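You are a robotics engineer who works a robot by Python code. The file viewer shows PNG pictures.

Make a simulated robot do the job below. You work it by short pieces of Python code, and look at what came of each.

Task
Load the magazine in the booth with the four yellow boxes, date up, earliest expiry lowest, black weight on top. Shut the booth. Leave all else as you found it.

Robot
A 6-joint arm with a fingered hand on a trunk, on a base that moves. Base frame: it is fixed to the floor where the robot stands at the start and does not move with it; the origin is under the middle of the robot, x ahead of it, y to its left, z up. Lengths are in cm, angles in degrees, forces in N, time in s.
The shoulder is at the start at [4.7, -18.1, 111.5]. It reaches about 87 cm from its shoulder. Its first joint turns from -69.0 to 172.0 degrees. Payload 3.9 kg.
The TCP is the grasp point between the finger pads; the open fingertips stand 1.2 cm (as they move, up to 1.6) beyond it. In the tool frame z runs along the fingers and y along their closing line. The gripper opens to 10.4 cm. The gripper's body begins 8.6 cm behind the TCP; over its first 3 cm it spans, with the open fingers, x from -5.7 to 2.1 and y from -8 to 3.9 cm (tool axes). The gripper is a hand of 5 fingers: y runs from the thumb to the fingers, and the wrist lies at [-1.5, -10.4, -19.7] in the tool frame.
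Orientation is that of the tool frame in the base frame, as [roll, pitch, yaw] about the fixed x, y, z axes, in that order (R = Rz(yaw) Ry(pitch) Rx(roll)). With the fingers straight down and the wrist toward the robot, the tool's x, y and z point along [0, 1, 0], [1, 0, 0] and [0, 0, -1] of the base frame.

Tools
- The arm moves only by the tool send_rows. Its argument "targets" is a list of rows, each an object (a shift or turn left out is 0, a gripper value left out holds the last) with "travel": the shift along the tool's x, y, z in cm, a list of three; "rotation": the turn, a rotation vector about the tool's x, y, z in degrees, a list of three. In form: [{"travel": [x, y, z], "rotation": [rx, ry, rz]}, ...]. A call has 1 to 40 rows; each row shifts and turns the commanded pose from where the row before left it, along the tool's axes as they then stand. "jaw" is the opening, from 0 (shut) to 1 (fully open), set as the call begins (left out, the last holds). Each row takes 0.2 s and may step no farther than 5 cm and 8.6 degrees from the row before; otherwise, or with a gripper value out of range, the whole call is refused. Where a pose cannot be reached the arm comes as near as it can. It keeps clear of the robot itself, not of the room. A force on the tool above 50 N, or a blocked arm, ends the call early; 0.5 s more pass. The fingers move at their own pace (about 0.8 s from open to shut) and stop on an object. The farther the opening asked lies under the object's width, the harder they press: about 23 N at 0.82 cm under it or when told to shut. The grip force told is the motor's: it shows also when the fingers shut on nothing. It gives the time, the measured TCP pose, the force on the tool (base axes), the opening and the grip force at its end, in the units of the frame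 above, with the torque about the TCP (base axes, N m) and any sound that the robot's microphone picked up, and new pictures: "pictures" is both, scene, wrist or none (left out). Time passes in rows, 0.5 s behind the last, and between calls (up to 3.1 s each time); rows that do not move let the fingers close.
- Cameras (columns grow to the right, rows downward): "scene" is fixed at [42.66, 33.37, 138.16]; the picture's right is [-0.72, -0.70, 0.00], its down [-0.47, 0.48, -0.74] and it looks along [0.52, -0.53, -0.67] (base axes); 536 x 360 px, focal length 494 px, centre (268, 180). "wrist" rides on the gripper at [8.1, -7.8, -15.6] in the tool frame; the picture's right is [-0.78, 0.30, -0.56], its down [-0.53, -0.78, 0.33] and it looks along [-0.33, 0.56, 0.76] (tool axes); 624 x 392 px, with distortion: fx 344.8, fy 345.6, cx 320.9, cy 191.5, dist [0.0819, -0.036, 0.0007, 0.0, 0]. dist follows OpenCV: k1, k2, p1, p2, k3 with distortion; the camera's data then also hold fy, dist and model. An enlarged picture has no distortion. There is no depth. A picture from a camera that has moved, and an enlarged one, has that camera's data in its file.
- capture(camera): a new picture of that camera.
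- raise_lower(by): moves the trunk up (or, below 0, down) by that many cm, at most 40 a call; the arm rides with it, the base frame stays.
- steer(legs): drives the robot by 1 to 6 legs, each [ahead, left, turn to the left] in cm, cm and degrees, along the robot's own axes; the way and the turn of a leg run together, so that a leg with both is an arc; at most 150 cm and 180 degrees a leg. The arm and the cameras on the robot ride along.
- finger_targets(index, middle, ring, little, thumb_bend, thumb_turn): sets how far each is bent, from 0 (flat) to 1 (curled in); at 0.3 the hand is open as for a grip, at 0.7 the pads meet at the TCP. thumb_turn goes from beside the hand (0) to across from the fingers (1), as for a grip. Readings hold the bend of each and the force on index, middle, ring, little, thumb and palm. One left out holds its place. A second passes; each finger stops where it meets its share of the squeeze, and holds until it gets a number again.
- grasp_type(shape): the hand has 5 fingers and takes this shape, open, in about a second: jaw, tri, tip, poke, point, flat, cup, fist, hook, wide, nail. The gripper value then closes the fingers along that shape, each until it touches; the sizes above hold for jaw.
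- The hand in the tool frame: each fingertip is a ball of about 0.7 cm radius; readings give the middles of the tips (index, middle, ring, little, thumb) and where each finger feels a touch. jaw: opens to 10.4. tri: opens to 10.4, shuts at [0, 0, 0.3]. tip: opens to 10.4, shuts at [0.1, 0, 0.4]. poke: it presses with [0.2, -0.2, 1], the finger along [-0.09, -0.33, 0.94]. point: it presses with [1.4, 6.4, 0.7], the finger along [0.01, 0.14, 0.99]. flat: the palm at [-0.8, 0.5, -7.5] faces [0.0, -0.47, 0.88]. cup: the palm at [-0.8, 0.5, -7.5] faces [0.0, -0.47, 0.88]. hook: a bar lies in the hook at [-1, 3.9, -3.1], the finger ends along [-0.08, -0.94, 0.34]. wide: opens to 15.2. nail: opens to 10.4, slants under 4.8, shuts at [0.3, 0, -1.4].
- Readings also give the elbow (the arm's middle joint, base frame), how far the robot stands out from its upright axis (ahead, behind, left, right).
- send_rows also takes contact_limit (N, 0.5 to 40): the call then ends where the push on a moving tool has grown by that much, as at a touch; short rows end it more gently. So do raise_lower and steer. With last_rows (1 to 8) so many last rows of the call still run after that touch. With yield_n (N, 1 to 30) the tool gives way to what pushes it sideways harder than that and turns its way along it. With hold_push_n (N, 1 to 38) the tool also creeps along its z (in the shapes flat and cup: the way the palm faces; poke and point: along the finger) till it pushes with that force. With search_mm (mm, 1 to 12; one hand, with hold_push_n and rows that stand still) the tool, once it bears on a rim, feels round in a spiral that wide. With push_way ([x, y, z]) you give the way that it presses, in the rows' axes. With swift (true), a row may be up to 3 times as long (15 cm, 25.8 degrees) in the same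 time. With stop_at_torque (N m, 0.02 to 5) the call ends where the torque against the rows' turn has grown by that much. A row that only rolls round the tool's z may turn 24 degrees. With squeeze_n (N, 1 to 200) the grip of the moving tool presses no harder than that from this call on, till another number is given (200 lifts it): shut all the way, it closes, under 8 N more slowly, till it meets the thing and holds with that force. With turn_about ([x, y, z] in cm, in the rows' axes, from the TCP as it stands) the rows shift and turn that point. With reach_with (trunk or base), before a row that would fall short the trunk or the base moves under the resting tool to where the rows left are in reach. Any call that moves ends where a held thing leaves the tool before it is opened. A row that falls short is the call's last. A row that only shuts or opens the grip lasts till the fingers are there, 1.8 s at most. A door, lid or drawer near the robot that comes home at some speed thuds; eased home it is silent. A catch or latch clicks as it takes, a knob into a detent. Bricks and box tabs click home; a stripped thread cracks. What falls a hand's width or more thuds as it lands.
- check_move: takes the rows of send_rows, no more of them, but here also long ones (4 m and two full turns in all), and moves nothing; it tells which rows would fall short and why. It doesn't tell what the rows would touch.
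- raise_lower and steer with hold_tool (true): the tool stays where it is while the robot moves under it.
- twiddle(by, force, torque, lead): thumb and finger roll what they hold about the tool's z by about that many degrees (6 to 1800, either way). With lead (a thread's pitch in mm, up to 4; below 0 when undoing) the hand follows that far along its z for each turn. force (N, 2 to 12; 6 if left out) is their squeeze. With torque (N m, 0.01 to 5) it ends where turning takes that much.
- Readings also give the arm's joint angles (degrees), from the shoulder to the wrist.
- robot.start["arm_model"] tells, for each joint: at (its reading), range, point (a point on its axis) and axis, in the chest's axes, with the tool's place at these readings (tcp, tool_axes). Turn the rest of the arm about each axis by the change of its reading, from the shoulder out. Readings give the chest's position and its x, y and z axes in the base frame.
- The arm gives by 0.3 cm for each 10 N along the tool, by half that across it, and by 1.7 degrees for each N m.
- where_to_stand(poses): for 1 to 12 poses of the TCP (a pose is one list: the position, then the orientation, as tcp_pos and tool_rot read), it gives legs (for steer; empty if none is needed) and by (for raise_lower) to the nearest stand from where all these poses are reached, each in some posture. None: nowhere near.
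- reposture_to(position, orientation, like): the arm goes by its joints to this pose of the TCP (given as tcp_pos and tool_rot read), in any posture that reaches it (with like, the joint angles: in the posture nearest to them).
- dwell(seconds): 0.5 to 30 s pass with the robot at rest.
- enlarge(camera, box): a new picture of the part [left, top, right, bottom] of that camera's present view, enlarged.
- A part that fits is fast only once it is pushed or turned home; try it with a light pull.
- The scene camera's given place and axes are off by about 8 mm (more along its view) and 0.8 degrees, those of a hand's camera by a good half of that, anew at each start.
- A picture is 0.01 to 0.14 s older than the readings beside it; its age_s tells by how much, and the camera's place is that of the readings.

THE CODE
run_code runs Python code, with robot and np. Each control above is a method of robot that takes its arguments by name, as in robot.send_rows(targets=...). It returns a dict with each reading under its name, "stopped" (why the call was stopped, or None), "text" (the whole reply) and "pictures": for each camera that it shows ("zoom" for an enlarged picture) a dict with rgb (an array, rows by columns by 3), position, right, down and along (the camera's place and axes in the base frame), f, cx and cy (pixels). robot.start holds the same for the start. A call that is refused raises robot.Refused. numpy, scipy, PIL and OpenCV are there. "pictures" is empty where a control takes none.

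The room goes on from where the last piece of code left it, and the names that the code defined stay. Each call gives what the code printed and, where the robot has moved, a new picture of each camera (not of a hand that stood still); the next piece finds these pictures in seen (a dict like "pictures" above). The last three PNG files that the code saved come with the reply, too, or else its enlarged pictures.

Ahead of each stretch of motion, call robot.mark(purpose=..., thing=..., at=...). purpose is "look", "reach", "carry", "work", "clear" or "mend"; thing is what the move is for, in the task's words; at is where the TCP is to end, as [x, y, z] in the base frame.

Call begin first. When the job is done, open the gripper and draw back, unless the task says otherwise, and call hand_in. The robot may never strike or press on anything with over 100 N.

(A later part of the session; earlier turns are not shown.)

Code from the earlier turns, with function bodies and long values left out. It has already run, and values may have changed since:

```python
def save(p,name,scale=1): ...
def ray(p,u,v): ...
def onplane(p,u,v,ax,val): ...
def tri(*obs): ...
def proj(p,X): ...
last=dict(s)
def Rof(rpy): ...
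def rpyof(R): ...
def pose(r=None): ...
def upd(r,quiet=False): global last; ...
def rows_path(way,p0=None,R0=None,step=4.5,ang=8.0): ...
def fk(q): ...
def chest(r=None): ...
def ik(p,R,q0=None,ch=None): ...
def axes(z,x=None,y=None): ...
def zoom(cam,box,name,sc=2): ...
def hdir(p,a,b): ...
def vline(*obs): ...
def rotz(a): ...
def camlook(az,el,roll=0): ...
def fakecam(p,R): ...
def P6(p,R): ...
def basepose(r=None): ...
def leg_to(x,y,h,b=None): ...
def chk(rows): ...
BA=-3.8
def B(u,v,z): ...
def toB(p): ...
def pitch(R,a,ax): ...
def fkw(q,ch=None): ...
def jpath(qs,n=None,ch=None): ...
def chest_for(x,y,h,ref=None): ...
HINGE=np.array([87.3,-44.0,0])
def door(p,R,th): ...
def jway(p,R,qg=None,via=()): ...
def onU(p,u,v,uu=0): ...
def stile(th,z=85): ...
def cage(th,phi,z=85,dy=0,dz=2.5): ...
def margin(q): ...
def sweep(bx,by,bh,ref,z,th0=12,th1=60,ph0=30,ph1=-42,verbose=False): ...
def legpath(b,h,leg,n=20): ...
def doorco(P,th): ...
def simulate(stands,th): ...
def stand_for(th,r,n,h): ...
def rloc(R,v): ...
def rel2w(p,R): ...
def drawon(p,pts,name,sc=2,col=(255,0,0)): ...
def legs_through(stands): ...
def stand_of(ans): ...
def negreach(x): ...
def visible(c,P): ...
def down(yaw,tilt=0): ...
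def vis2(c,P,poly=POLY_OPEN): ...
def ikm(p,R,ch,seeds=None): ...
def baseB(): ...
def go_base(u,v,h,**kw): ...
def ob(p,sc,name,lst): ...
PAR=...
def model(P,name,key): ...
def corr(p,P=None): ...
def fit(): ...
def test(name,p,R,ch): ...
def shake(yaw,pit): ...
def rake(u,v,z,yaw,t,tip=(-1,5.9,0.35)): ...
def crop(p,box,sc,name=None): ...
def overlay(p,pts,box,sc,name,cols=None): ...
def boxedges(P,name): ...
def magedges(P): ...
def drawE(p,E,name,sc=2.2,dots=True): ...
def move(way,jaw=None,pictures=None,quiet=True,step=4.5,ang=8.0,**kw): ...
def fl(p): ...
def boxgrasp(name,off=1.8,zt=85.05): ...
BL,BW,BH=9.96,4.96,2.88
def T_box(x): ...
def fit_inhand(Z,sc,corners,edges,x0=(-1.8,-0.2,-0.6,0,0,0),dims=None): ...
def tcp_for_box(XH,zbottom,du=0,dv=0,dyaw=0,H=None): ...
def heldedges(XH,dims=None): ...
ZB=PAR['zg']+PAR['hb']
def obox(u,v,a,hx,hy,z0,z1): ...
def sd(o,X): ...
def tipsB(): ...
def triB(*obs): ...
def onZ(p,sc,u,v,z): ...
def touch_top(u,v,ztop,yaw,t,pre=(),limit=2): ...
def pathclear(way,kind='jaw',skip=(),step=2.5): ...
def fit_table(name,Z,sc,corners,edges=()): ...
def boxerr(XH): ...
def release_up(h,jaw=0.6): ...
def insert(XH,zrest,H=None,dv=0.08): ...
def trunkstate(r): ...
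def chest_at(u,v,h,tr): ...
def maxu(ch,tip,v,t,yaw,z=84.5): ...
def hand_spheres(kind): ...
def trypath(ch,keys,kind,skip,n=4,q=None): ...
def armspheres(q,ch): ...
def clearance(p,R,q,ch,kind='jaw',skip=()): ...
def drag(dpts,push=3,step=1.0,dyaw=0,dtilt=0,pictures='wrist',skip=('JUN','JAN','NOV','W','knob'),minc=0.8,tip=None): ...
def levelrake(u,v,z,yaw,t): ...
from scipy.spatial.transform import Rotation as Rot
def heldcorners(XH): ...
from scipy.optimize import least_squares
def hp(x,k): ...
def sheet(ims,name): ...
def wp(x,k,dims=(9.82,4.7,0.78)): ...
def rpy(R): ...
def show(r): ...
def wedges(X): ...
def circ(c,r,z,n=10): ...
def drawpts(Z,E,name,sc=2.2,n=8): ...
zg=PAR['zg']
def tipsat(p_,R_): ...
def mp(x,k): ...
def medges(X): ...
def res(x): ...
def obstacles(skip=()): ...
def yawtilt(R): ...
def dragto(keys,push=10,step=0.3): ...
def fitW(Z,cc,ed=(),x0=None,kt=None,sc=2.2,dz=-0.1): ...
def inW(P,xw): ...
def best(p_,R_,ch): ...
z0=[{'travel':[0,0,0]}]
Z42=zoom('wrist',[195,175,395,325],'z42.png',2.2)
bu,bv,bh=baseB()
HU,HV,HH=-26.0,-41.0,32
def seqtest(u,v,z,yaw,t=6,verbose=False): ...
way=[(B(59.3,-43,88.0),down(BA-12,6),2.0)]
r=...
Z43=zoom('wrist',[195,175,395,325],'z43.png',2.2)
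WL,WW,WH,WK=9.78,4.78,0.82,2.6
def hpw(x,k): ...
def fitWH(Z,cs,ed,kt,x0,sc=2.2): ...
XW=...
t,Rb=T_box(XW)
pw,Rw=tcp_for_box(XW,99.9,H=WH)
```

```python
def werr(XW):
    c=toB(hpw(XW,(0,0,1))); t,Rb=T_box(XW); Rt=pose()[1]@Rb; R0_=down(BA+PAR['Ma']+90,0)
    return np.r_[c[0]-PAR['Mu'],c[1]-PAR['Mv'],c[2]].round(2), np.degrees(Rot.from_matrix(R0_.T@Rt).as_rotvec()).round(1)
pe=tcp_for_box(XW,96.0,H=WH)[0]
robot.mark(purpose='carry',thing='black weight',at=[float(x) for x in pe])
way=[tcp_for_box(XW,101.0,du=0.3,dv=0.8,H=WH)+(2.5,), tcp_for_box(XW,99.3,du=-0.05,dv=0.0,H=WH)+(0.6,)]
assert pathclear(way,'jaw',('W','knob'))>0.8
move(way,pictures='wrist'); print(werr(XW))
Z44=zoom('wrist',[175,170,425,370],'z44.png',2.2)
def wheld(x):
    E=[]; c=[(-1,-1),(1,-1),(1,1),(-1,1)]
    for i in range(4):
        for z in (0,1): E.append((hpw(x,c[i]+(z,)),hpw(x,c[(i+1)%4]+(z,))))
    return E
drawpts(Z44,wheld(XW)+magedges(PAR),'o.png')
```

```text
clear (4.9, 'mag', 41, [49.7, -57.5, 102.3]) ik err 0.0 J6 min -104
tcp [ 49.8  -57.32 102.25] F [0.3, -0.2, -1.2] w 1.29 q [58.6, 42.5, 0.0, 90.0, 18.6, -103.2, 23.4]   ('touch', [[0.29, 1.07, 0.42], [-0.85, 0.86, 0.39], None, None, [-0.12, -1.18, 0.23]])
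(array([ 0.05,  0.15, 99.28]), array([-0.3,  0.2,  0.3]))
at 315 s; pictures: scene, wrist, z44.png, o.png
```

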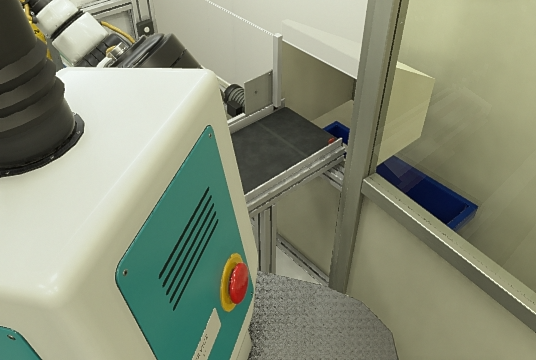

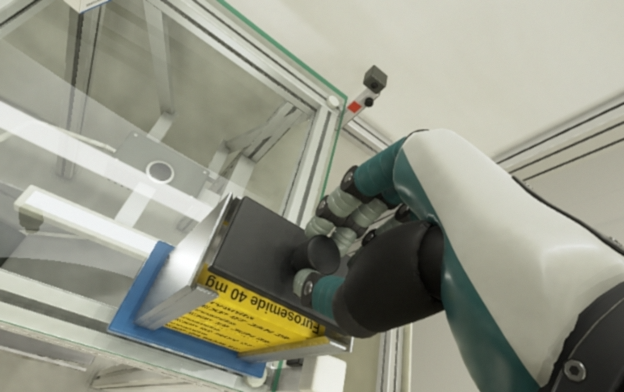

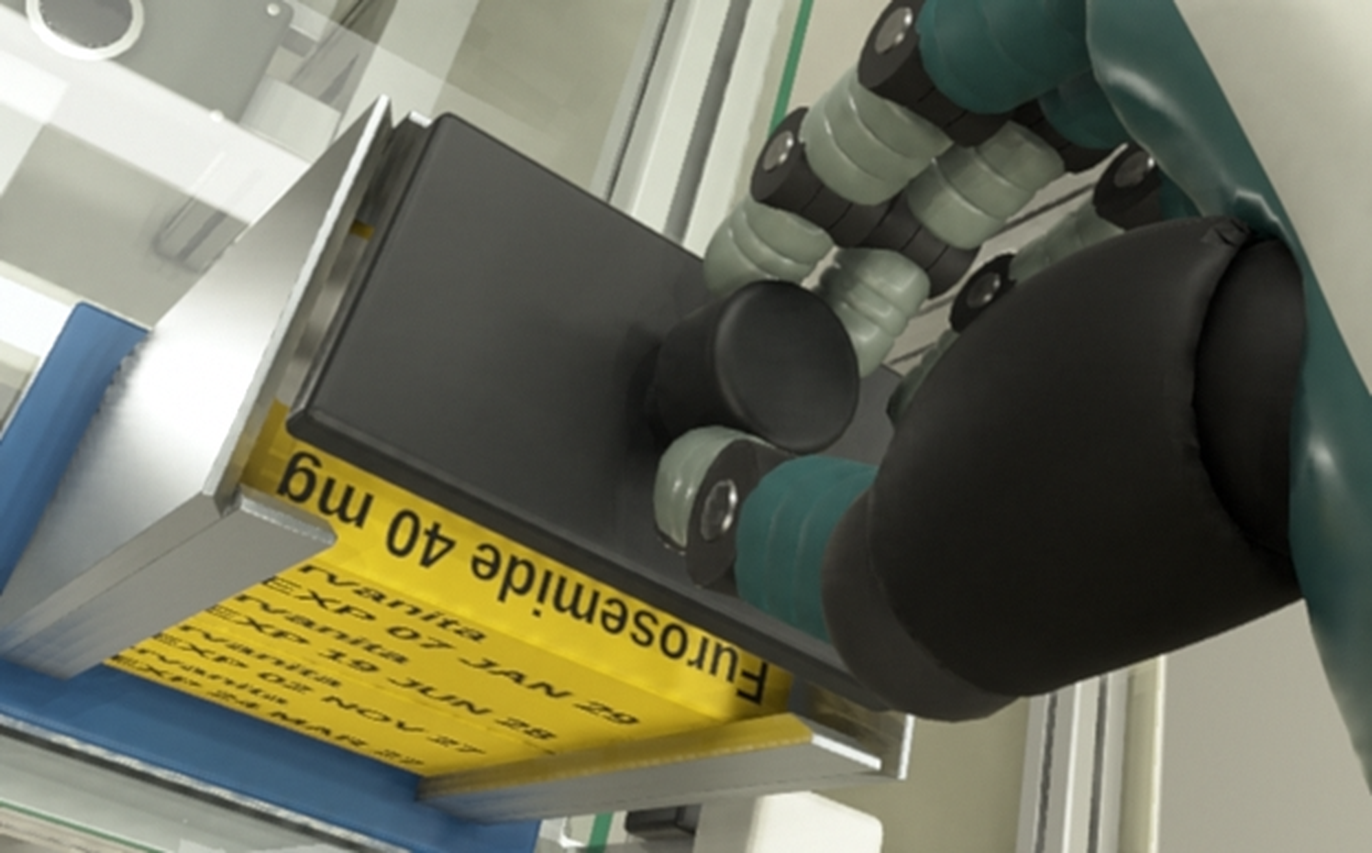

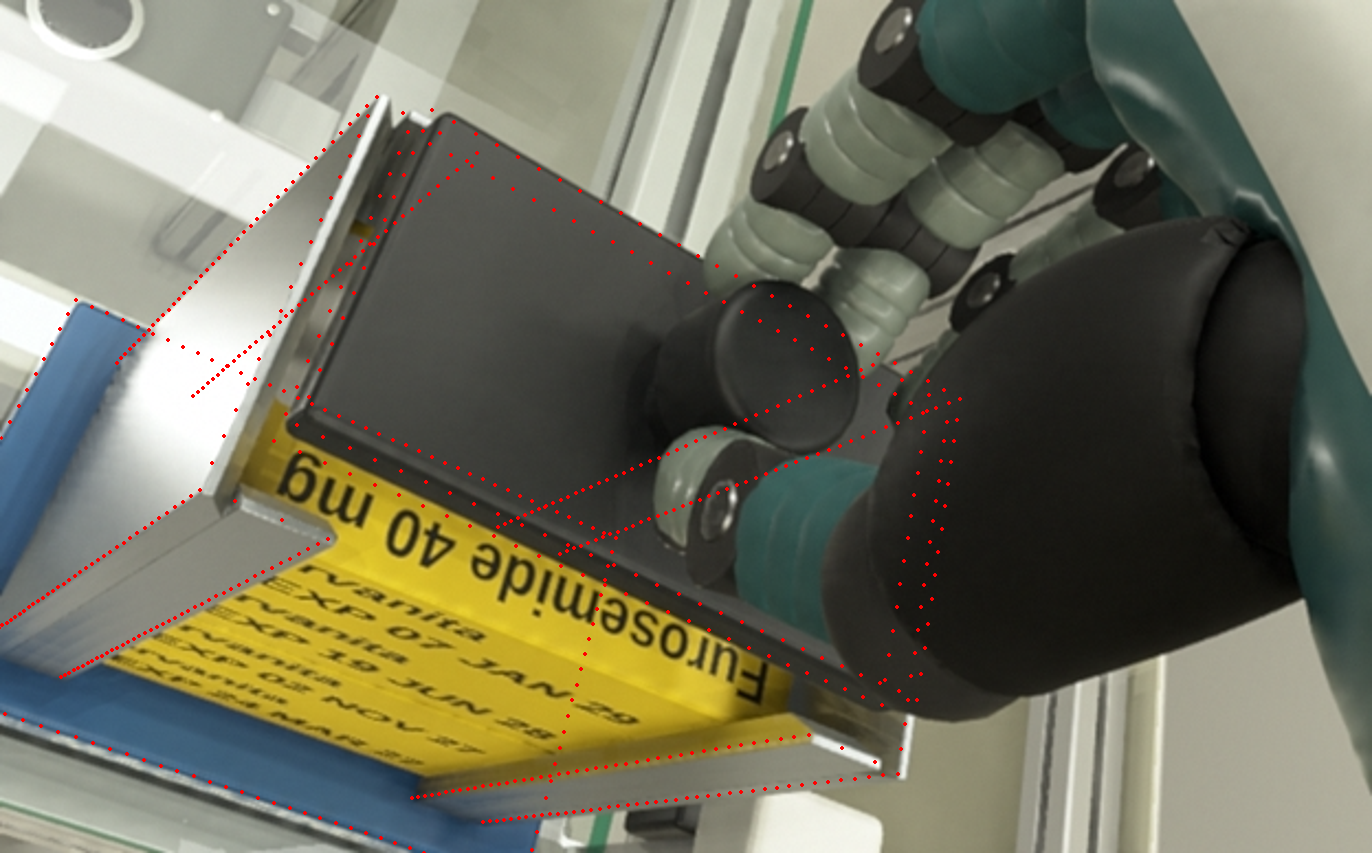

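```python
XW=fitWH(Z44,{(1,1,0):(447,109),(1,-1,0):(305,410),(1,-1,1):(283,428)},
  [((1,1,0),(-1,1,0),(704,260)),((1,1,0),(-1,1,0),(900,374)),((1,-1,1),(-1,-1,1),(800,679)),((1,-1,1),(-1,-1,1),(560,561))],(789,365),XW)
print(werr(XW))
zr=ZB+4*BH
way=[tcp_for_box(XW,98.6,du=-0.05,dv=-0.05,H=WH)+(0.35,), tcp_for_box(XW,zr+0.6,du=-0.05,dv=-0.05,H=WH)+(0.4,), tcp_for_box(XW,zr-0.35,du=-0.05,dv=-0.05,H=WH)+(0.15,)]
move(way,contact_limit=3.5,pictures='wrist'); print(werr(XW),zr); print(last['text'][:520])
Z45=zoom('wrist',[175,170,425,370],'z45.png',2.2)
```

```text
in hand [-0.29 -0.35  2.28  4.38 -0.68 -1.72] [ 1.2 -0.  -0.2  1.3 -0.7 -0.7  0.3 -1.   0.9 -0.7 -0.1 -0.9]
(array([ 0.12, -0.01, 99.13]), array([-0.3, -0.3,  2.6]))
tcp [ 49.59 -57.38  99.64] F [-0.8, -0.2, 0.6] w 1.33 q [52.9, 45.6, 0.0, 91.9, 24.4, -99.4, 25.0] stopped in row 11: the force on the tool changed by as much as was asked; the commanded pose now lies on the row's line, as far along as the tool got  ('touch', [[0.48, 0.91, 0.37], [-0.78, 0.86, 0.38], None, None, [0.06, -1.19, 0.32]])
(array([-0.11, -0.07, 96.52]), array([ 0.3, -0. , -0.2])) 96.00000892738723
time: 317.2
tcp_pos: [140.48, 2.76, 99.64]
tool_rot: [175.9, -0.7, 84.3]
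contact_force: [-0.8, -0.2, 0.6]
wrist_torque: [-0.01, -0.02, -0.06]
width: 1.33
finger_force: 16.2
shape: jaw
bend: [0.65, 0.66, 0.7, 0.7, 0.63, 1.0]
finger forces: [10.3, 4.9, 0.0, 0.1, 13.8, 0.0]
fingertips: [[0.73, 1.44, 0.36], [-1.09, 1.24, 0.4], [-2.8, 0.73, 0.05], [-4.34, 0.96, -1.14], [-0.01, -1.72, 0.31]]
touch: [[0.48, 0.91, 0.37], [-0.78, 0.86, 0.38], -, -, [0.06, -1.19, 0.32]]
joint angles: [52.9, 45.6, 0.0, 91.9, 24.4, -99.4, 25.0
at 317 s; pictures: scene, wrist, z45.png
```

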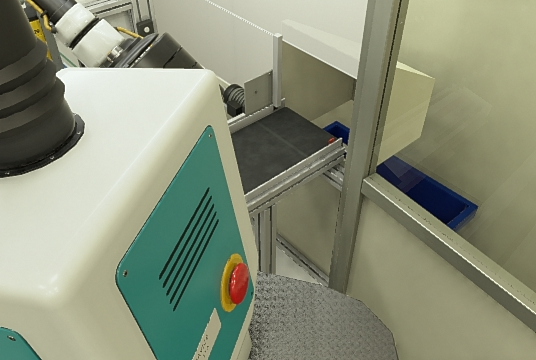

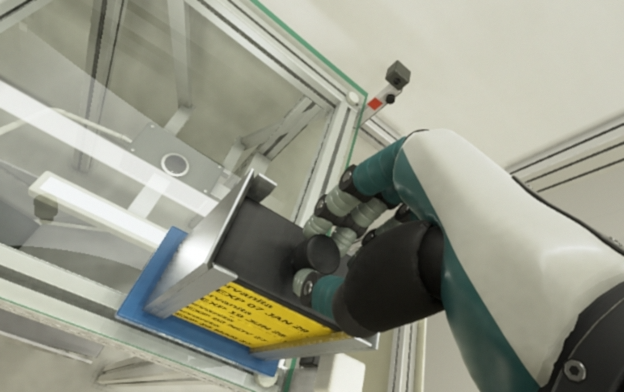

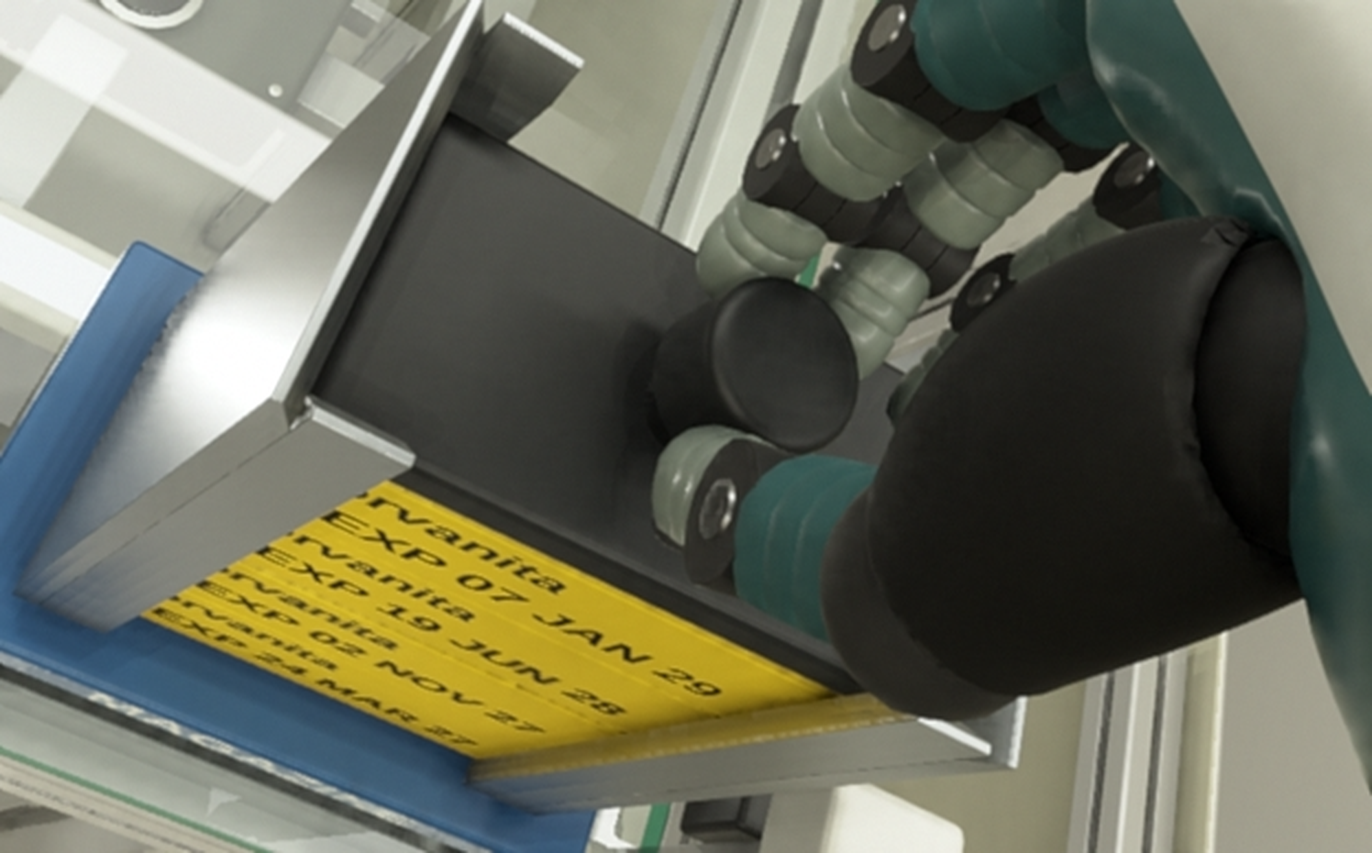

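```python
p,R=pose()
robot.mark(purpose='clear',thing='black weight',at=[float(p[0]),float(p[1]),104.0])
r=robot.send_rows(targets=z0,jaw=0.36); upd(r); print(r['width'],r['finger forces'])
p,R=pose()
move([(p+np.array([0,0,1.0]),R,0.5),(np.r_[p[:2],104.0],R,1.7)],pictures='wrist')
print(last['width'],last['finger forces'])
Z46=zoom('wrist',[130,190,400,392],'z46.png',2.2)
X=np.r_[PAR['Mu'],PAR['Mv'],PAR['Ma'],WL,WW,WH]
Ew=[(a+[0,0,zr-zg],b+[0,0,zr-zg]) for a,b in wedges(X)]+circ(X,1.1,zr+WH+WK)
drawpts(Z46,Ew+magedges(PAR),'o.png')
```

```text
tcp [ 49.59 -57.37  99.59] F [-0.3, 0.2, -0.3] q [52.8, 45.6, 0.0, 92.0, 24.5, -99.4, 25.0] None 
3.59 [0.0, 0.1, 0.0, 0.1, 0.0, 0.0]
tcp [ 49.67 -57.35 103.77] F [-0.4, 0.7, -1.2] w 3.59 q [61.8, 42.9, 0.0, 88.7, 20.8, -104.7, 20.3]   
3.59 [0.0, 0.0, 0.0, 0.0, 0.0, 0.0]
at 320 s; pictures: scene, wrist, z46.png, o.png
```

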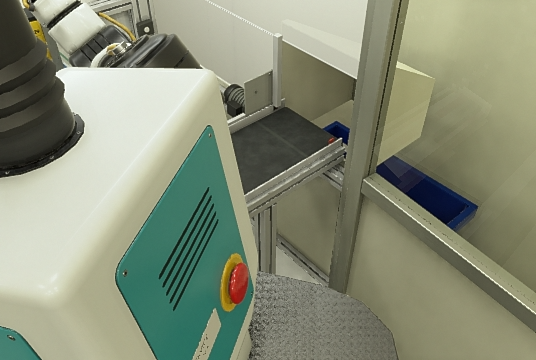

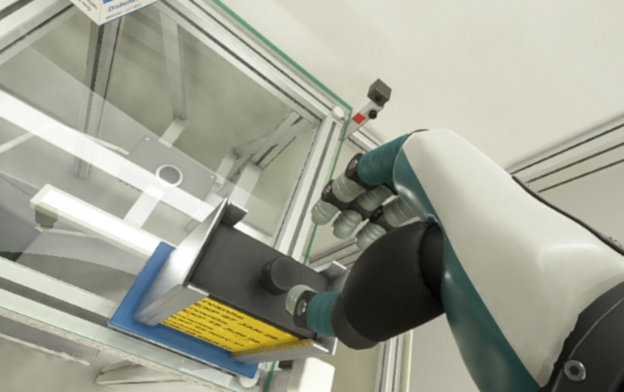

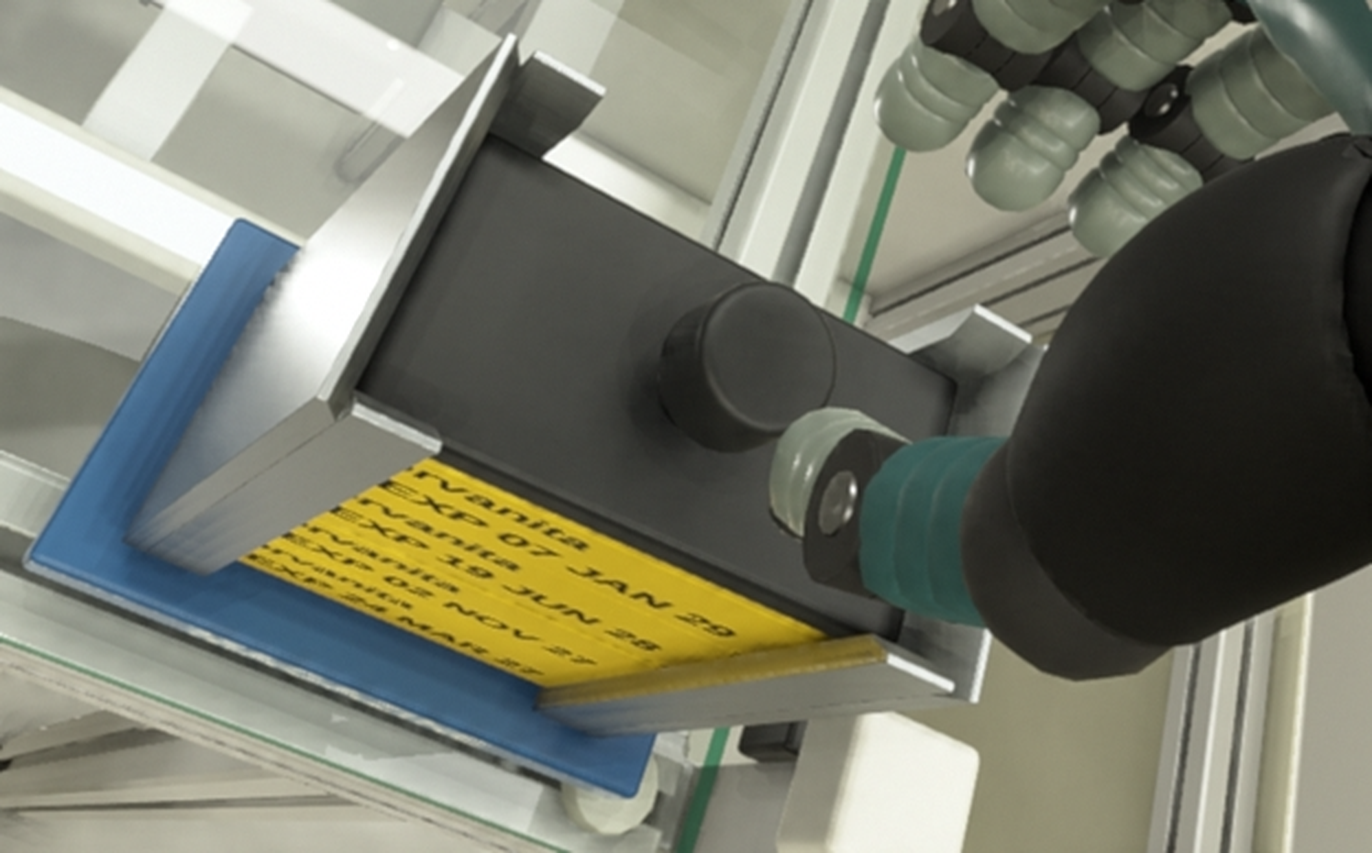

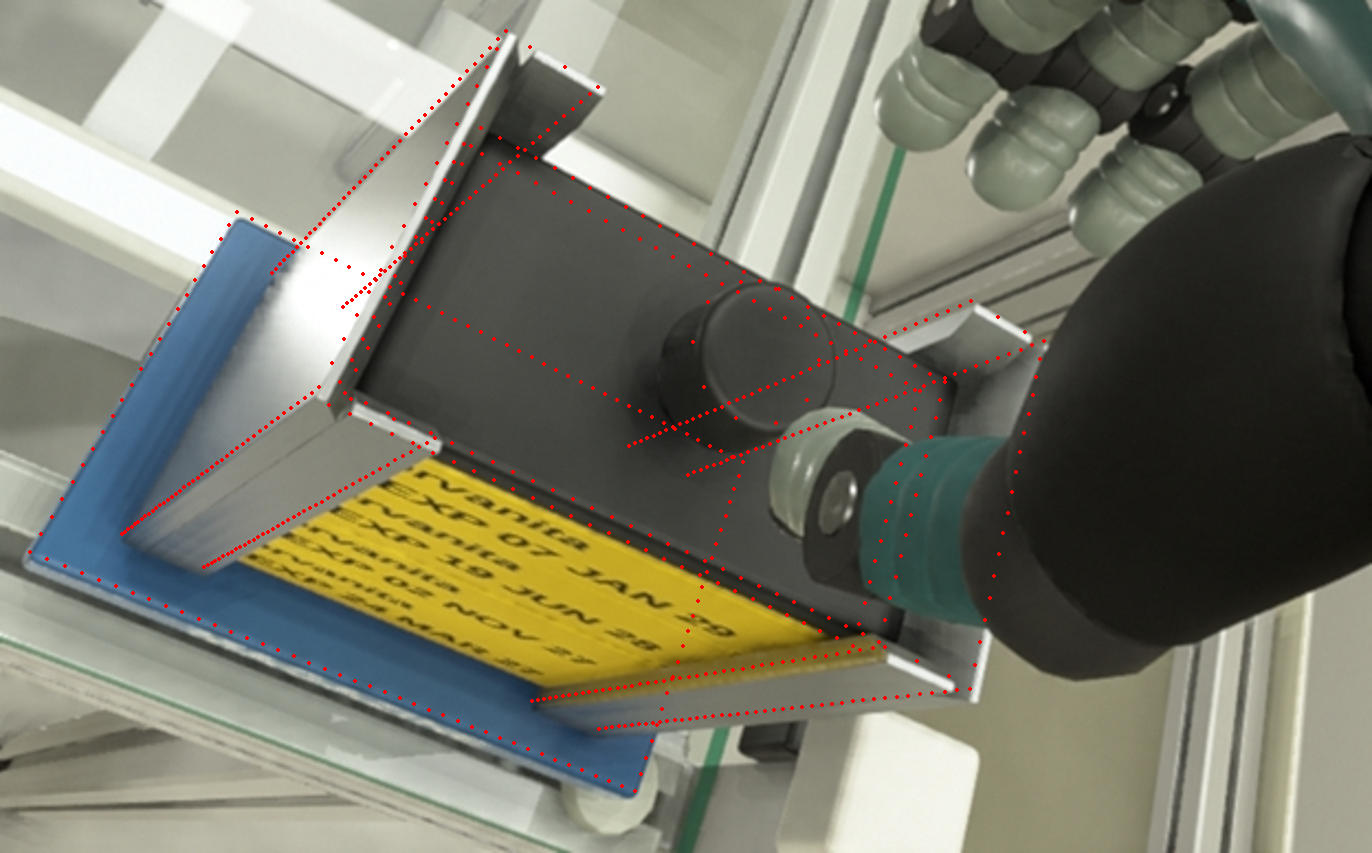

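```python
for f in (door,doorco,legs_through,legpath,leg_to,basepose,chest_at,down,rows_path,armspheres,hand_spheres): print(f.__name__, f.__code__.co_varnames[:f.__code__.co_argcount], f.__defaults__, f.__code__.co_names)
print(HINGE, basepose(), doorco(np.array([-17.9,-21.6,100]),82), doorco(B(0,0,100),0))
print(legs_through([(0,30,15),(-60,6,-15)]))
lp=legpath(legs_through([(0,30,15),(-60,6,-15)])); print(len(lp), lp[0], lp[-1])
# door angle from the mid-rail's inner top edge in the scene picture
ZD=zoom('scene',[350,150,536,330],'zd.png',2.4)
```

```text
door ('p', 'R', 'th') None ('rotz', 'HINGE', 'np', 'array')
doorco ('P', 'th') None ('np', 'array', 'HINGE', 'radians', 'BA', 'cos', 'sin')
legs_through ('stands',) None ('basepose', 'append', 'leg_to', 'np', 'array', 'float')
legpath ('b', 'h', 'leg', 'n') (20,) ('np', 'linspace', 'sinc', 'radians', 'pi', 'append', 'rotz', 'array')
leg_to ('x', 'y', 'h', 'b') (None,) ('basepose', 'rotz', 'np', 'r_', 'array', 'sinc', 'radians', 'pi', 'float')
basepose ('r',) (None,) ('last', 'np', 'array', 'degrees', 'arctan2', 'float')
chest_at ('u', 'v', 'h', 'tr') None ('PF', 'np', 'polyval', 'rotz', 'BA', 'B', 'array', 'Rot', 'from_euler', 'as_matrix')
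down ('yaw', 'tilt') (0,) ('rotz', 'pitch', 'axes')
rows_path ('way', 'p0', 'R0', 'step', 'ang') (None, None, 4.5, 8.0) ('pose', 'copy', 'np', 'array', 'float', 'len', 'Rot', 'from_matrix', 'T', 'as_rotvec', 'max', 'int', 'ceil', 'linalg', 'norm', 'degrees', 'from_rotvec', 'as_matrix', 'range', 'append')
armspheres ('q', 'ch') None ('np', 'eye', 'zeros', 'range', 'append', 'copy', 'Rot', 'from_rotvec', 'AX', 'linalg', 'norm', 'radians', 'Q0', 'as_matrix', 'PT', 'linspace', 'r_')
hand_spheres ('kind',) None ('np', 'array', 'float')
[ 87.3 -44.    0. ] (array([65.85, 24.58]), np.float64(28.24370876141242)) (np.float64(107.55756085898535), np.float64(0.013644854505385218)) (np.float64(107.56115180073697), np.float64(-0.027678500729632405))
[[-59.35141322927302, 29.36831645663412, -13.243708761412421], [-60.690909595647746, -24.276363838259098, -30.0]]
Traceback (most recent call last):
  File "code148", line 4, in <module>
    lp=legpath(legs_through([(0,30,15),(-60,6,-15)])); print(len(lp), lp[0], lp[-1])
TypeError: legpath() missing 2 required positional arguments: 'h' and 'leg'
at 320 s; pictures: none, as the robot has not moved
```

```python
lp=legpath(*basepose(),legs_through([(0,30,15)])[0]); print(len(lp), lp[0], lp[-1])
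ZD=zoom('scene',[350,150,536,330],'zd.png',2.4)
def dpt(r,n,z,th):
    a=np.radians(90+BA+th); er=np.array([np.cos(a),np.sin(a),0]); en=np.array([np.sin(a),-np.cos(a),0])
    return HINGE+er*r+en*n+np.array([0,0,z])
print(doorco(dpt(100,3,90,82),82))
E=[]
for th in (82,):
    for n in (0,4):
        for z in (62.1,65.6): E.append((dpt(4,n,z,th),dpt(107,n,z,th)))
drawpts(ZD,E,'o.png',2.4)
# free floor probes
for x,y in ((-130,0),(-150,0),(-140,-30),(-140,30),(-110,-60)):
    r=robot.where_to_stand(poses=[[x,y,100]+rpy(down(180,20))]); 
    lg=r.get('legs'); b,h=basepose()
    if lg:
        for l in lg: e=legpath(b,h,l)[-1]; b,h=np.array(e[0])[:2],e[1]
    print(x,y,lg,b,h)
```

```text
21 (array([65.85, 24.58]), np.float64(28.24370876141242)) (array([ 0., 30.]), np.float64(15.0))
(np.float64(100.0), np.float64(2.6000000000000036))
-130 0 [[-112.5, 75.0, 0.0], [0.0, 0.0, -30.0]] [-68.75  37.41] -1.756291238587579
-150 0 [[-120.0, 75.0, 0.0], [0.0, 0.0, -60.0]] [-75.35  33.86] -31.75629123858758
-140 -30 [[-120.0, 52.5, 0.0], [0.0, 0.0, -60.0]] [-64.71  14.04] -31.75629123858758
-140 30 [[-112.5, 105.0, 0.0], [0.0, 0.0, -30.0]] [-82.94  63.84] -1.756291238587579
-110 -60 [[-120.0, 22.5, 0.0], [0.0, 0.0, -30.0]] [-50.51 -12.39] -1.756291238587579
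at 320 s; pictures: scene, wrist, zd.png, o.png
```

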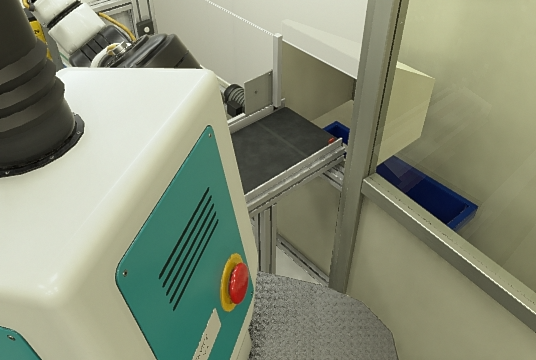

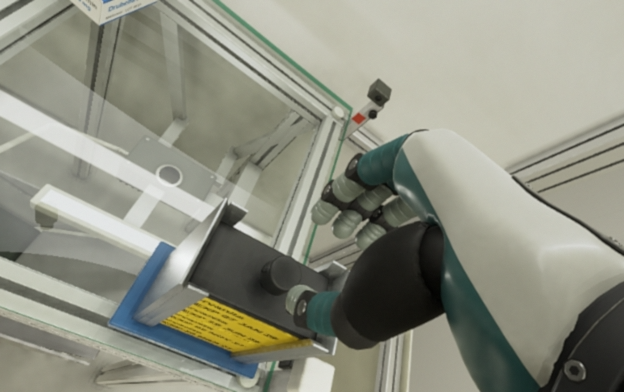

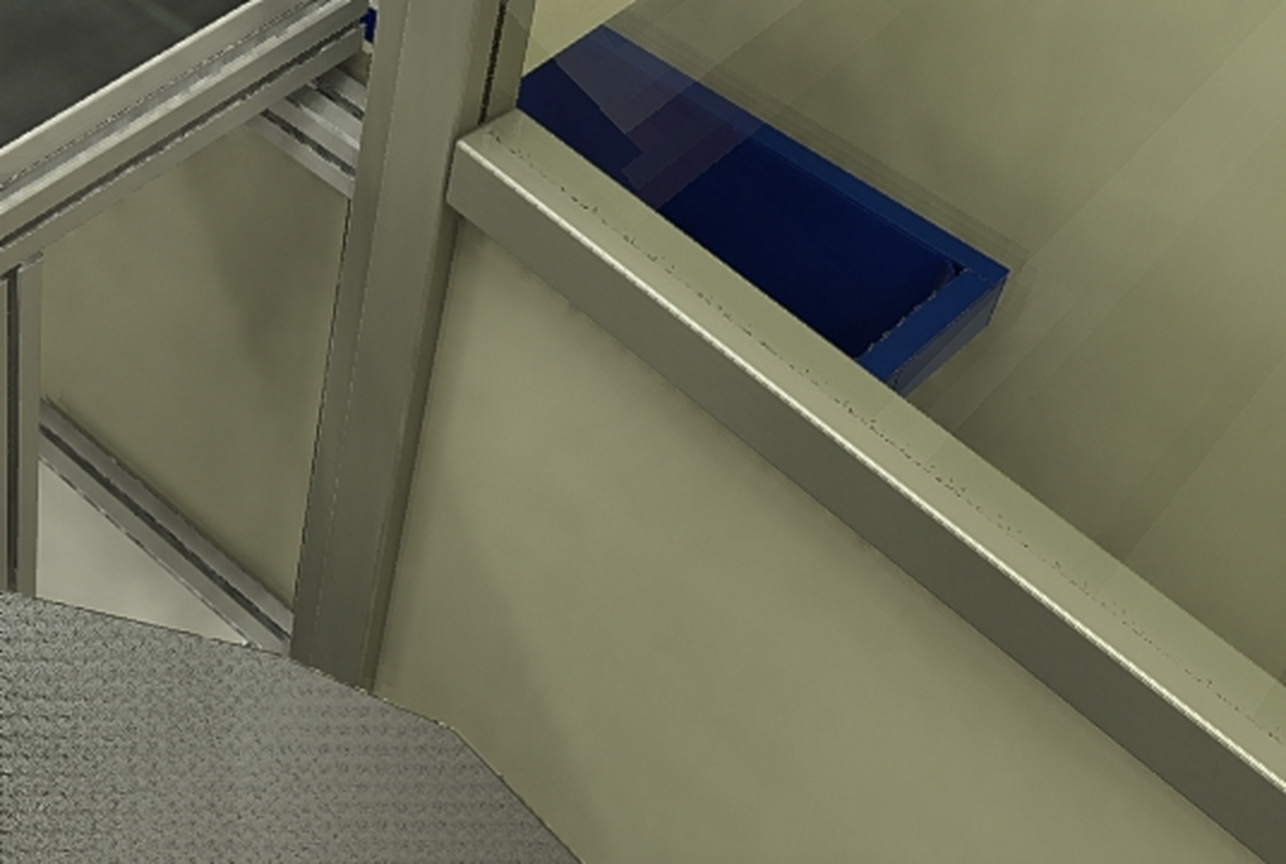

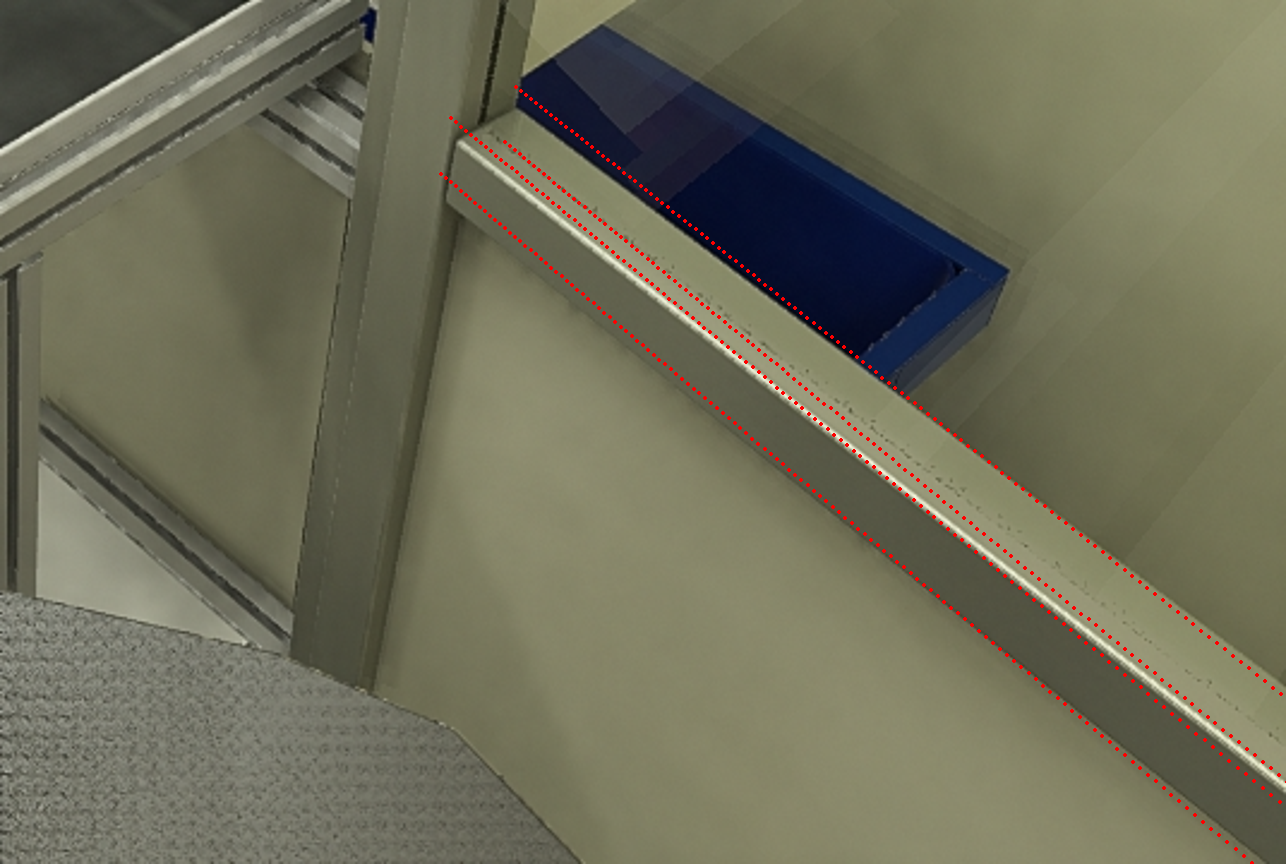

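```python
TH0=83.3
HC=np.array([(x,y,z,r_) for x in (0.6,-1.1,-2.8) for y,z,r_ in ((0.7,0.4,.6),(2.3,-1.2,.8),(3.1,-3.7,.9),(2.2,-8.3,1.5))]+
  [(-4.4,1,-1.2,.6),(-4.6,2.8,-4,.8),(-4.5,2,-8.5,1.4),(0,-0.8,0.3,.7),(0,-2.8,-2.2,1.0),(0.2,-4.2,-5.5,1.4),(0.3,-4.5,-9,1.9),(-1.8,-0.5,-10,3),(-1.5,-5.6,-13.8,3.5),(8.6,-8.6,-16.8,2.8),(4,-8,-16.5,1.5)])
def chestW(x,y,h):
    uv=toB(np.array([x,y,0.])); return chest_at(uv[0],uv[1],h-BA,0)
def dco(P,th):
    a=np.radians(90+BA+th); d=np.atleast_2d(P)[:,:2]-HINGE[:2]
    return d@np.array([np.cos(a),np.sin(a)]), d@np.array([np.sin(a),-np.cos(a)])-0.0
def doorclear(S,th):
    r_,n_=dco(S[:,:3],th); dr=np.maximum(0,np.maximum(r_-107.6,-r_)); dn=np.maximum(0,np.maximum(n_-4,-n_))
    return np.hypot(dr,dn)-S[:,3]
def handS(p_,R_): return np.c_[p_+HC[:,:3]@R_.T,HC[:,3]]
def push_pose(th,yaw,t,z,rr=105.3,gap=0.0):
    R_=down(yaw,t); a=np.radians(90+BA+th); en=np.array([np.sin(a),-np.cos(a),0])
    F=HC[:12]; sc_=(F[:,:3]@R_.T)@en+F[:,3]; w=np.exp((sc_-sc_.max())/0.3); c=(F[:,:3]*w[:,None]).sum(0)/w.sum()
    p_=dpt(rr,0,z,th)-R_@c; p_=p_-en*(((p_+F[:,:3]@R_.T-dpt(rr,0,z,th))@en+F[:,3]).max()+gap); p_[2]=z
    return p_,R_
def rel2w(b,h,rel,yaw,t): return np.r_[np.array(b[:2])+(rotz(h)@np.r_[rel[:2],0])[:2],rel[2]],down(h+yaw,t)
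def ev(p_,R_,b,h,q,th):
    c_=chestW(b[0],b[1],h); q,e=ik(p_,R_,q,c_)[:2]; A=np.array(armspheres(q,c_)); Hs=handS(p_,R_)
    return q,float(np.max(e)),doorclear(A,th).min(),doorclear(Hs[12:],th).min(),doorclear(Hs[:12],th).min(),doorclear(np.array([[b[0],b[1],0,30.3]]),th).min()
b0,h0=basepose(); q=np.array(last['joint angles'])
REL=np.array([42,-24,92.]); YR,TR=30,12
pT,RT=rel2w(b0,h0,REL,YR,TR); p,R=pose()
print(toB(pT)); print(pathclear([(B(42,-52,105),down(BA+12,8)),(pT,RT)],'jaw',('W','knob')))
q=ik(pT,RT,np.array([30,30,0,110,0,-100,0.]),chest())[0]; print(q.round(0))
stands=[(-25,27,12),(-61,2,-12)]
b,h=b0,h0
for lg in legs_through(stands):
    for b_,h_ in legpath(b,h,lg,8):
        o=ev(*rel2w(b_,h_,REL,YR,TR),b_,h_,q,TH0); q=o[0]; print(np.round(b_),round(h_),np.round(o[1:],1))
    b,h=b_,h_
print(dco(rel2w(b,h,REL,YR,TR)[0],TH0))
for th,yaw,t in ((TH0,35,15),(76,32,22),(69,28,30),(62,22,38),(56,18,42),(52,15,45)):
    p_,R_=push_pose(th,yaw,t,92); o=ev(p_,R_,b,h,q,th); q=o[0]; print(th,p_.round(1),q.round(0),np.round(o[1:],1))
```

```text
[ 22.01 -38.61  92.  ]
clear (6.5, 'mag', 38, [36.5, -48.3, 101.5]) ik err 1.83 J6 min -107
6.5
[  3.  81.   0. 144.  59. -51.  29.]
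[66. 25.] 28 [ 1.4 19.4 56.3 67.1 29.2]
[55. 23.] 26 [ 1.4 14.7 50.5 60.3 26.1]
[43. 23.] 24 [ 1.4 10.7 46.1 55.5 23.3]
[32. 22.] 22 [ 1.4  7.1 42.1 51.3 20.9]
[20. 23.] 20 [ 1.4  4.  38.5 47.5 18.9]
[ 9. 23.] 18 [ 1.4  1.3 35.3 44.1 17.4]
[-2. 24.] 16 [ 1.4 -0.9 32.5 41.1 16.2]
[-14.  25.] 14 [ 1.4 -2.7 30.2 38.5 15.6]
[-25.  27.] 12 [ 1.4 -4.  28.2 36.4 17.7]
[-25.  27.] 12 [ 1.4 -4.  28.2 36.4 17.7]
[-29.  23.] 9 [ 1.4 -5.2 21.4 29.2 14.6]
[-33.  19.] 6 [ 1.4 -3.4 14.7 22.2 12.3]
[-37.  16.] 3 [ 1.4 -3.4  8.3 15.4 10.9]
[-42.  13.] 0 [ 1.4 -3.9  2.1  8.9 10.5]
[-46.  10.] -3 [ 1.4 -4.5 -3.5  2.6 11.1]
[-51.   7.] -6 [ 1.4  1.  -3.  -1.5 12.7]
[-56.   4.] -9 [ 1.4  8.8  1.2 -0.9 15.2]
[-61.   2.] -12 [ 1.4 16.6  8.6  5.5 18.4]
(array([112.84]), array([-6.89]))
83.3 [-17.7 -27.4  92. ] [ 28.  37.   0. 131.  67. -87.  -7.] [ 0.  11.3  2.6 -0.  18.4]
76 [-14.3 -14.   92. ] [  31.  -16.    0.  133.   23. -108.  -27.] [ 0.  12.   2.3  0.  17.4]
69 [-9.5 -1.8 92. ] [ 29. -23.   0. 122.  29. -92. -32.] [ 6.9 17.9  2.  -0.  20.3]
62 [-3.4  9.8 92. ] [ 34. -23.   0.  99.  44. -71. -42.] [14.4 23.9  1.7  0.  27.5]
56 [ 2.9 19.1 92. ] [  77.  -23.    0.    2.  123.  -34. -128.] [16.3 16.3  1.5  0.  36. ]
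52 [ 7.6 24.8 92. ] [  77.  -23.    0.    2.  130.  -35. -135.] [16.5 22.8  1.4 -0.  42.5]
at 320 s; pictures: none, as the robot has not moved
```

```python
ZR=61.3
def interp(way,p0,R0,step=4.0):
    out=[]
    for p1,R1 in [w[:2] for w in way]:
        dR=Rot.from_matrix(R0.T@R1).as_rotvec(); n=max(1,int(np.ceil(max(np.linalg.norm(p1-p0)/step,np.degrees(np.linalg.norm(dR))/8))))
        for i in range(1,n+1): out.append((p0+(p1-p0)*i/n,R0@Rot.from_rotvec(dR*i/n).as_matrix()))
        p0,R0=p1,R1
    return out
def trial(S,RELT=(58,-20,102),YT=-10,rr=100,thE=52,y0=35,verbose=False):
    b,h=np.array(S[:2],float),S[2]
    pT,RT=rel2w(b,h,np.array(RELT,float),YT,10)
    q=ik(pT,RT,np.array([60,10,0,90,0,-100,20.]),chestW(b[0],b[1],h))[0]
    way=[(dpt(116,13,80,TH0),down(20,8)),(dpt(118,2,70,TH0),down(25,8)),(dpt(115,-8,ZR+1,TH0),down(y0-3,12)),push_pose(TH0,y0,18,ZR,rr,3.0)]
    rows=[]
    for p_,R_ in interp(way,pT,RT):
        o=ev(p_,R_,b,h,q,TH0); q=o[0]; rows.append(np.r_[TH0,q[[0,1,3,4,5,6]],o[1:5]])
    n1=len(rows)
    for s in np.linspace(0,1,9):
        th=TH0+(thE-TH0)*s; o=ev(*push_pose(th,y0+(15-y0)*s,18+(32-18)*s,ZR,rr),b,h,q,th); q=o[0]; rows.append(np.r_[th,q[[0,1,3,4,5,6]],o[1:5]])
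    o=np.array(rows)
    if verbose: print(o.round(1))
    ok=o[n1:,7]<0.05
    return 'err %.1f J2 %.0f..%.0f J4max %.0f J6min %.0f arm %.1f hand %.1f fing %.1f reach to %.0f'%(o[:n1,7].max(),o[:,2].min(),o[:,2].max(),o[:,3].max(),o[:,5].min(),o[:,8].min(),o[:,9].min(),o[:n1,10].min(),o[n1:,0][ok].min() if ok.any() else 99)
for S in [(-58,-8,10),(-58,-8,25),(-62,0,10),(-62,0,25),(-55,0,20),(-55,10,20),(-62,-12,20)]:
    print(S,trial(S))
```

```text
(-58, -8, 10) err 7.4 J2 -23..38 J4max 144 J6min -112 arm -2.4 hand 0.1 fing 2.7 reach to 60
(-58, -8, 25) err 7.1 J2 -23..70 J4max 144 J6min -112 arm 4.8 hand 2.0 fing 3.0 reach to 56
(-62, 0, 10) err 3.0 J2 -23..58 J4max 144 J6min -112 arm 4.0 hand 2.0 fing 3.0 reach to 56
(-62, 0, 25) err 6.6 J2 -13..147 J4max 144 J6min -115 arm 9.1 hand 2.0 fing 3.0 reach to 99
(-55, 0, 20) err 9.6 J2 -23..147 J4max 144 J6min -115 arm 7.2 hand 2.0 fing 3.0 reach to 99
(-55, 10, 20) err 9.9 J2 -10..147 J4max 144 J6min -115 arm 7.4 hand 2.0 fing 3.0 reach to 99
(-62, -12, 20) err 5.6 J2 -23..38 J4max 144 J6min -111 arm 1.0 hand 2.0 fing 3.0 reach to 60
at 320 s; pictures: none, as the robot has not moved
```

```python
def simlegs(stands,REL,YR,TR,b,h,th,verbose=True,n=6):
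    c_=chestW(b[0],b[1],h); p_,R_=rel2w(b,h,REL,YR,TR)
    q,e=ik(p_,R_,np.array([10,15,0,90,0,-80,0.]),c_)[:2]; print('q',q.round(0),round(float(np.max(e)),2))
    A=np.array(armspheres(q,c_)); Hs=handS(p_,R_); S0_=np.vstack([A,Hs]); loc=(S0_[:,:3]-np.r_[b,0])@rotz(h)
    out=[]
    for s in stands:
        lg=leg_to(s[0],s[1],s[2],(b,h))
        for b_,h_ in legpath(b,h,lg,n)[1:]:
            S=np.c_[loc@rotz(h_).T+np.r_[b_,0],S0_[:,3]]; d=doorclear(S,th); r_,n_=dco(S[len(A)+4,:3],th)
            out.append([b_[0],b_[1],h_,d[:len(A)].min(),d[len(A):].min(),doorclear(np.array([[b_[0],b_[1],0,30.3]]),th)[0],r_[0],n_[0]])
        b,h=b_,h_
    if verbose: print(np.array(out).round(1))
    return np.array(out)
REL=np.array([41,-16,ZR]); YR,TR=40,14
o=simlegs([(-42,22,10),(-64,2,-22)],REL,YR,TR,np.array([10.,25]),24,TH0)
```

```text
q [ -6.   9.   0. 114.  41. -59. -43.] 0.0
[[  1.4  23.6  21.7  21.4  42.8  16.5  52.3  59.5]
 [ -7.2  22.6  19.3  18.4  38.5  13.9  60.3  55.1]
 [-15.9  21.9  17.   15.7  34.6  12.1  68.4  51. ]
 [-24.6  21.6  14.7  14.1  31.   12.3  76.7  47.3]
 [-33.3  21.6  12.3  16.9  27.7  14.6  85.2  43.9]
 [-42.   22.   10.   18.5  24.8  18.6  93.8  40.8]
 [-44.8  17.9   4.7  10.4  16.5  16.6  96.1  32. ]
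 [-48.   14.   -0.7   2.9   8.4  15.6  99.2  23.5]
 [-51.6  10.5  -6.    1.9   1.2  15.5 103.   15.3]
 [-55.5   7.3 -11.3   7.8  -1.2  16.5 107.7   7.4]
 [-59.6   4.4 -16.7  14.4   2.5  18.4 113.    0.1]
 [-64.    2.  -22.   22.   11.   21.1 119.   -6.8]]
at 320 s; pictures: none, as the robot has not moved
```

```python
b0,h0=basepose(); p,R=pose(); RELP=np.r_[(rotz(h0).T@np.r_[p[:2]-b0,0])[:2],p[2]]; YP,TP_=yawtilt(R); YP=YP+BA-h0; print(RELP,YP,TP_)
def trial2(S,rr=100,thE=50,y0=40,yA=25,verbose=False):
    b,h=np.array(S[:2],float),S[2]
    pT,RT=rel2w(b,h,RELP,YP,TP_)
    q=ik(pT,RT,np.array(last['joint angles']),chestW(b[0],b[1],h))[0]
    way=[(dpt(107,19,76,TH0),down(yA-12,6)),(dpt(116,10,66,TH0),down(yA-5,6)),(dpt(118,0,ZR+1,TH0),down(yA,8)),(dpt(114,-9,ZR,TH0),down(y0-5,12)),push_pose(TH0,y0,16,ZR,rr,3.0)]
    rows=[]
    for p_,R_ in interp(way,pT,RT):
        o=ev(p_,R_,b,h,q,TH0); q=o[0]; rows.append(np.r_[TH0,q[[0,1,3,4,5,6]],o[1:5]])
    n1=len(rows)
    for s in np.linspace(0,1,9):
        th=TH0+(thE-TH0)*s; o=ev(*push_pose(th,y0+(20-y0)*s,16+(32-16)*s,ZR,rr),b,h,q,th); q=o[0]; rows.append(np.r_[th,q[[0,1,3,4,5,6]],o[1:5]])
    o=np.array(rows)
    if verbose: print(o.round(1))
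    ok=o[n1:,7]<0.05
    return 'err %.1f J2 %.0f..%.0f J4max %.0f J6min %.0f arm %.1f hand %.1f fing %.1f reach to %.0f'%(o[:n1,7].max(),o[:,2].min(),o[:,2].max(),o[:,3].max(),o[:,5].min(),o[:,8].min(),o[:,9].min(),o[:n1,10].min(),o[n1:,0][ok].min() if ok.any() else 99)
for S in [(-58,12,28),(-62,10,28),(-55,15,28),(-62,5,33),(-58,5,35),(-64,14,22)]:
    print(S,trial2(S))
    o=simlegs([S],RELP,YP,TP_,b0,h0,TH0,verbose=False,n=14); print('   out: arm %.1f hand %.1f base %.1f'%tuple(o[:,3:6].min(0)))
```

```text
[ 55.5  -54.56 103.77] -33.943708761412424 4.15922629082491
(-58, 12, 28) err 8.8 J2 11..85 J4max 142 J6min -102 arm -3.4 hand 2.0 fing 3.0 reach to 62
q [  62.   42.    0.   86.   19. -103.   19.] 0.0
   out: arm 3.9 hand 10.7 base 6.0
(-62, 10, 28) err 8.6 J2 48..147 J4max 137 J6min -102 arm -1.6 hand 2.0 fing 3.0 reach to 99
q [  62.   42.    0.   86.   19. -103.   19.] 0.0
   out: arm 1.8 hand 8.0 base 5.1
(-55, 15, 28) err 9.7 J2 14..81 J4max 144 J6min -102 arm -4.2 hand 2.0 fing 3.0 reach to 99
q [  62.   42.    0.   86.   19. -103.   19.] 0.0
   out: arm 7.4 hand 14.2 base 7.9
(-62, 5, 33) err 7.0 J2 9..82 J4max 140 J6min -102 arm -3.6 hand 2.0 fing 3.0 reach to 50
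q [  62.   42.    0.   86.   19. -103.   19.] 0.0
   out: arm 0.5 hand 9.5 base 2.8
(-58, 5, 35) err 7.1 J2 4..80 J4max 144 J6min -103 arm -5.0 hand 2.0 fing 3.0 reach to 50
q [  62.   42.    0.   86.   19. -103.   19.] 0.0
   out: arm 2.7 hand 12.8 base 2.6
(-64, 14, 22) err 10.3 J2 48..147 J4max 131 J6min -101 arm 1.7 hand 2.0 fing 3.0 reach to 99
q [  62.   42.    0.   86.   19. -103.   19.] 0.0
   out: arm 2.4 hand 3.3 base 6.3
at 320 s; pictures: none, as the robot has not moved
```

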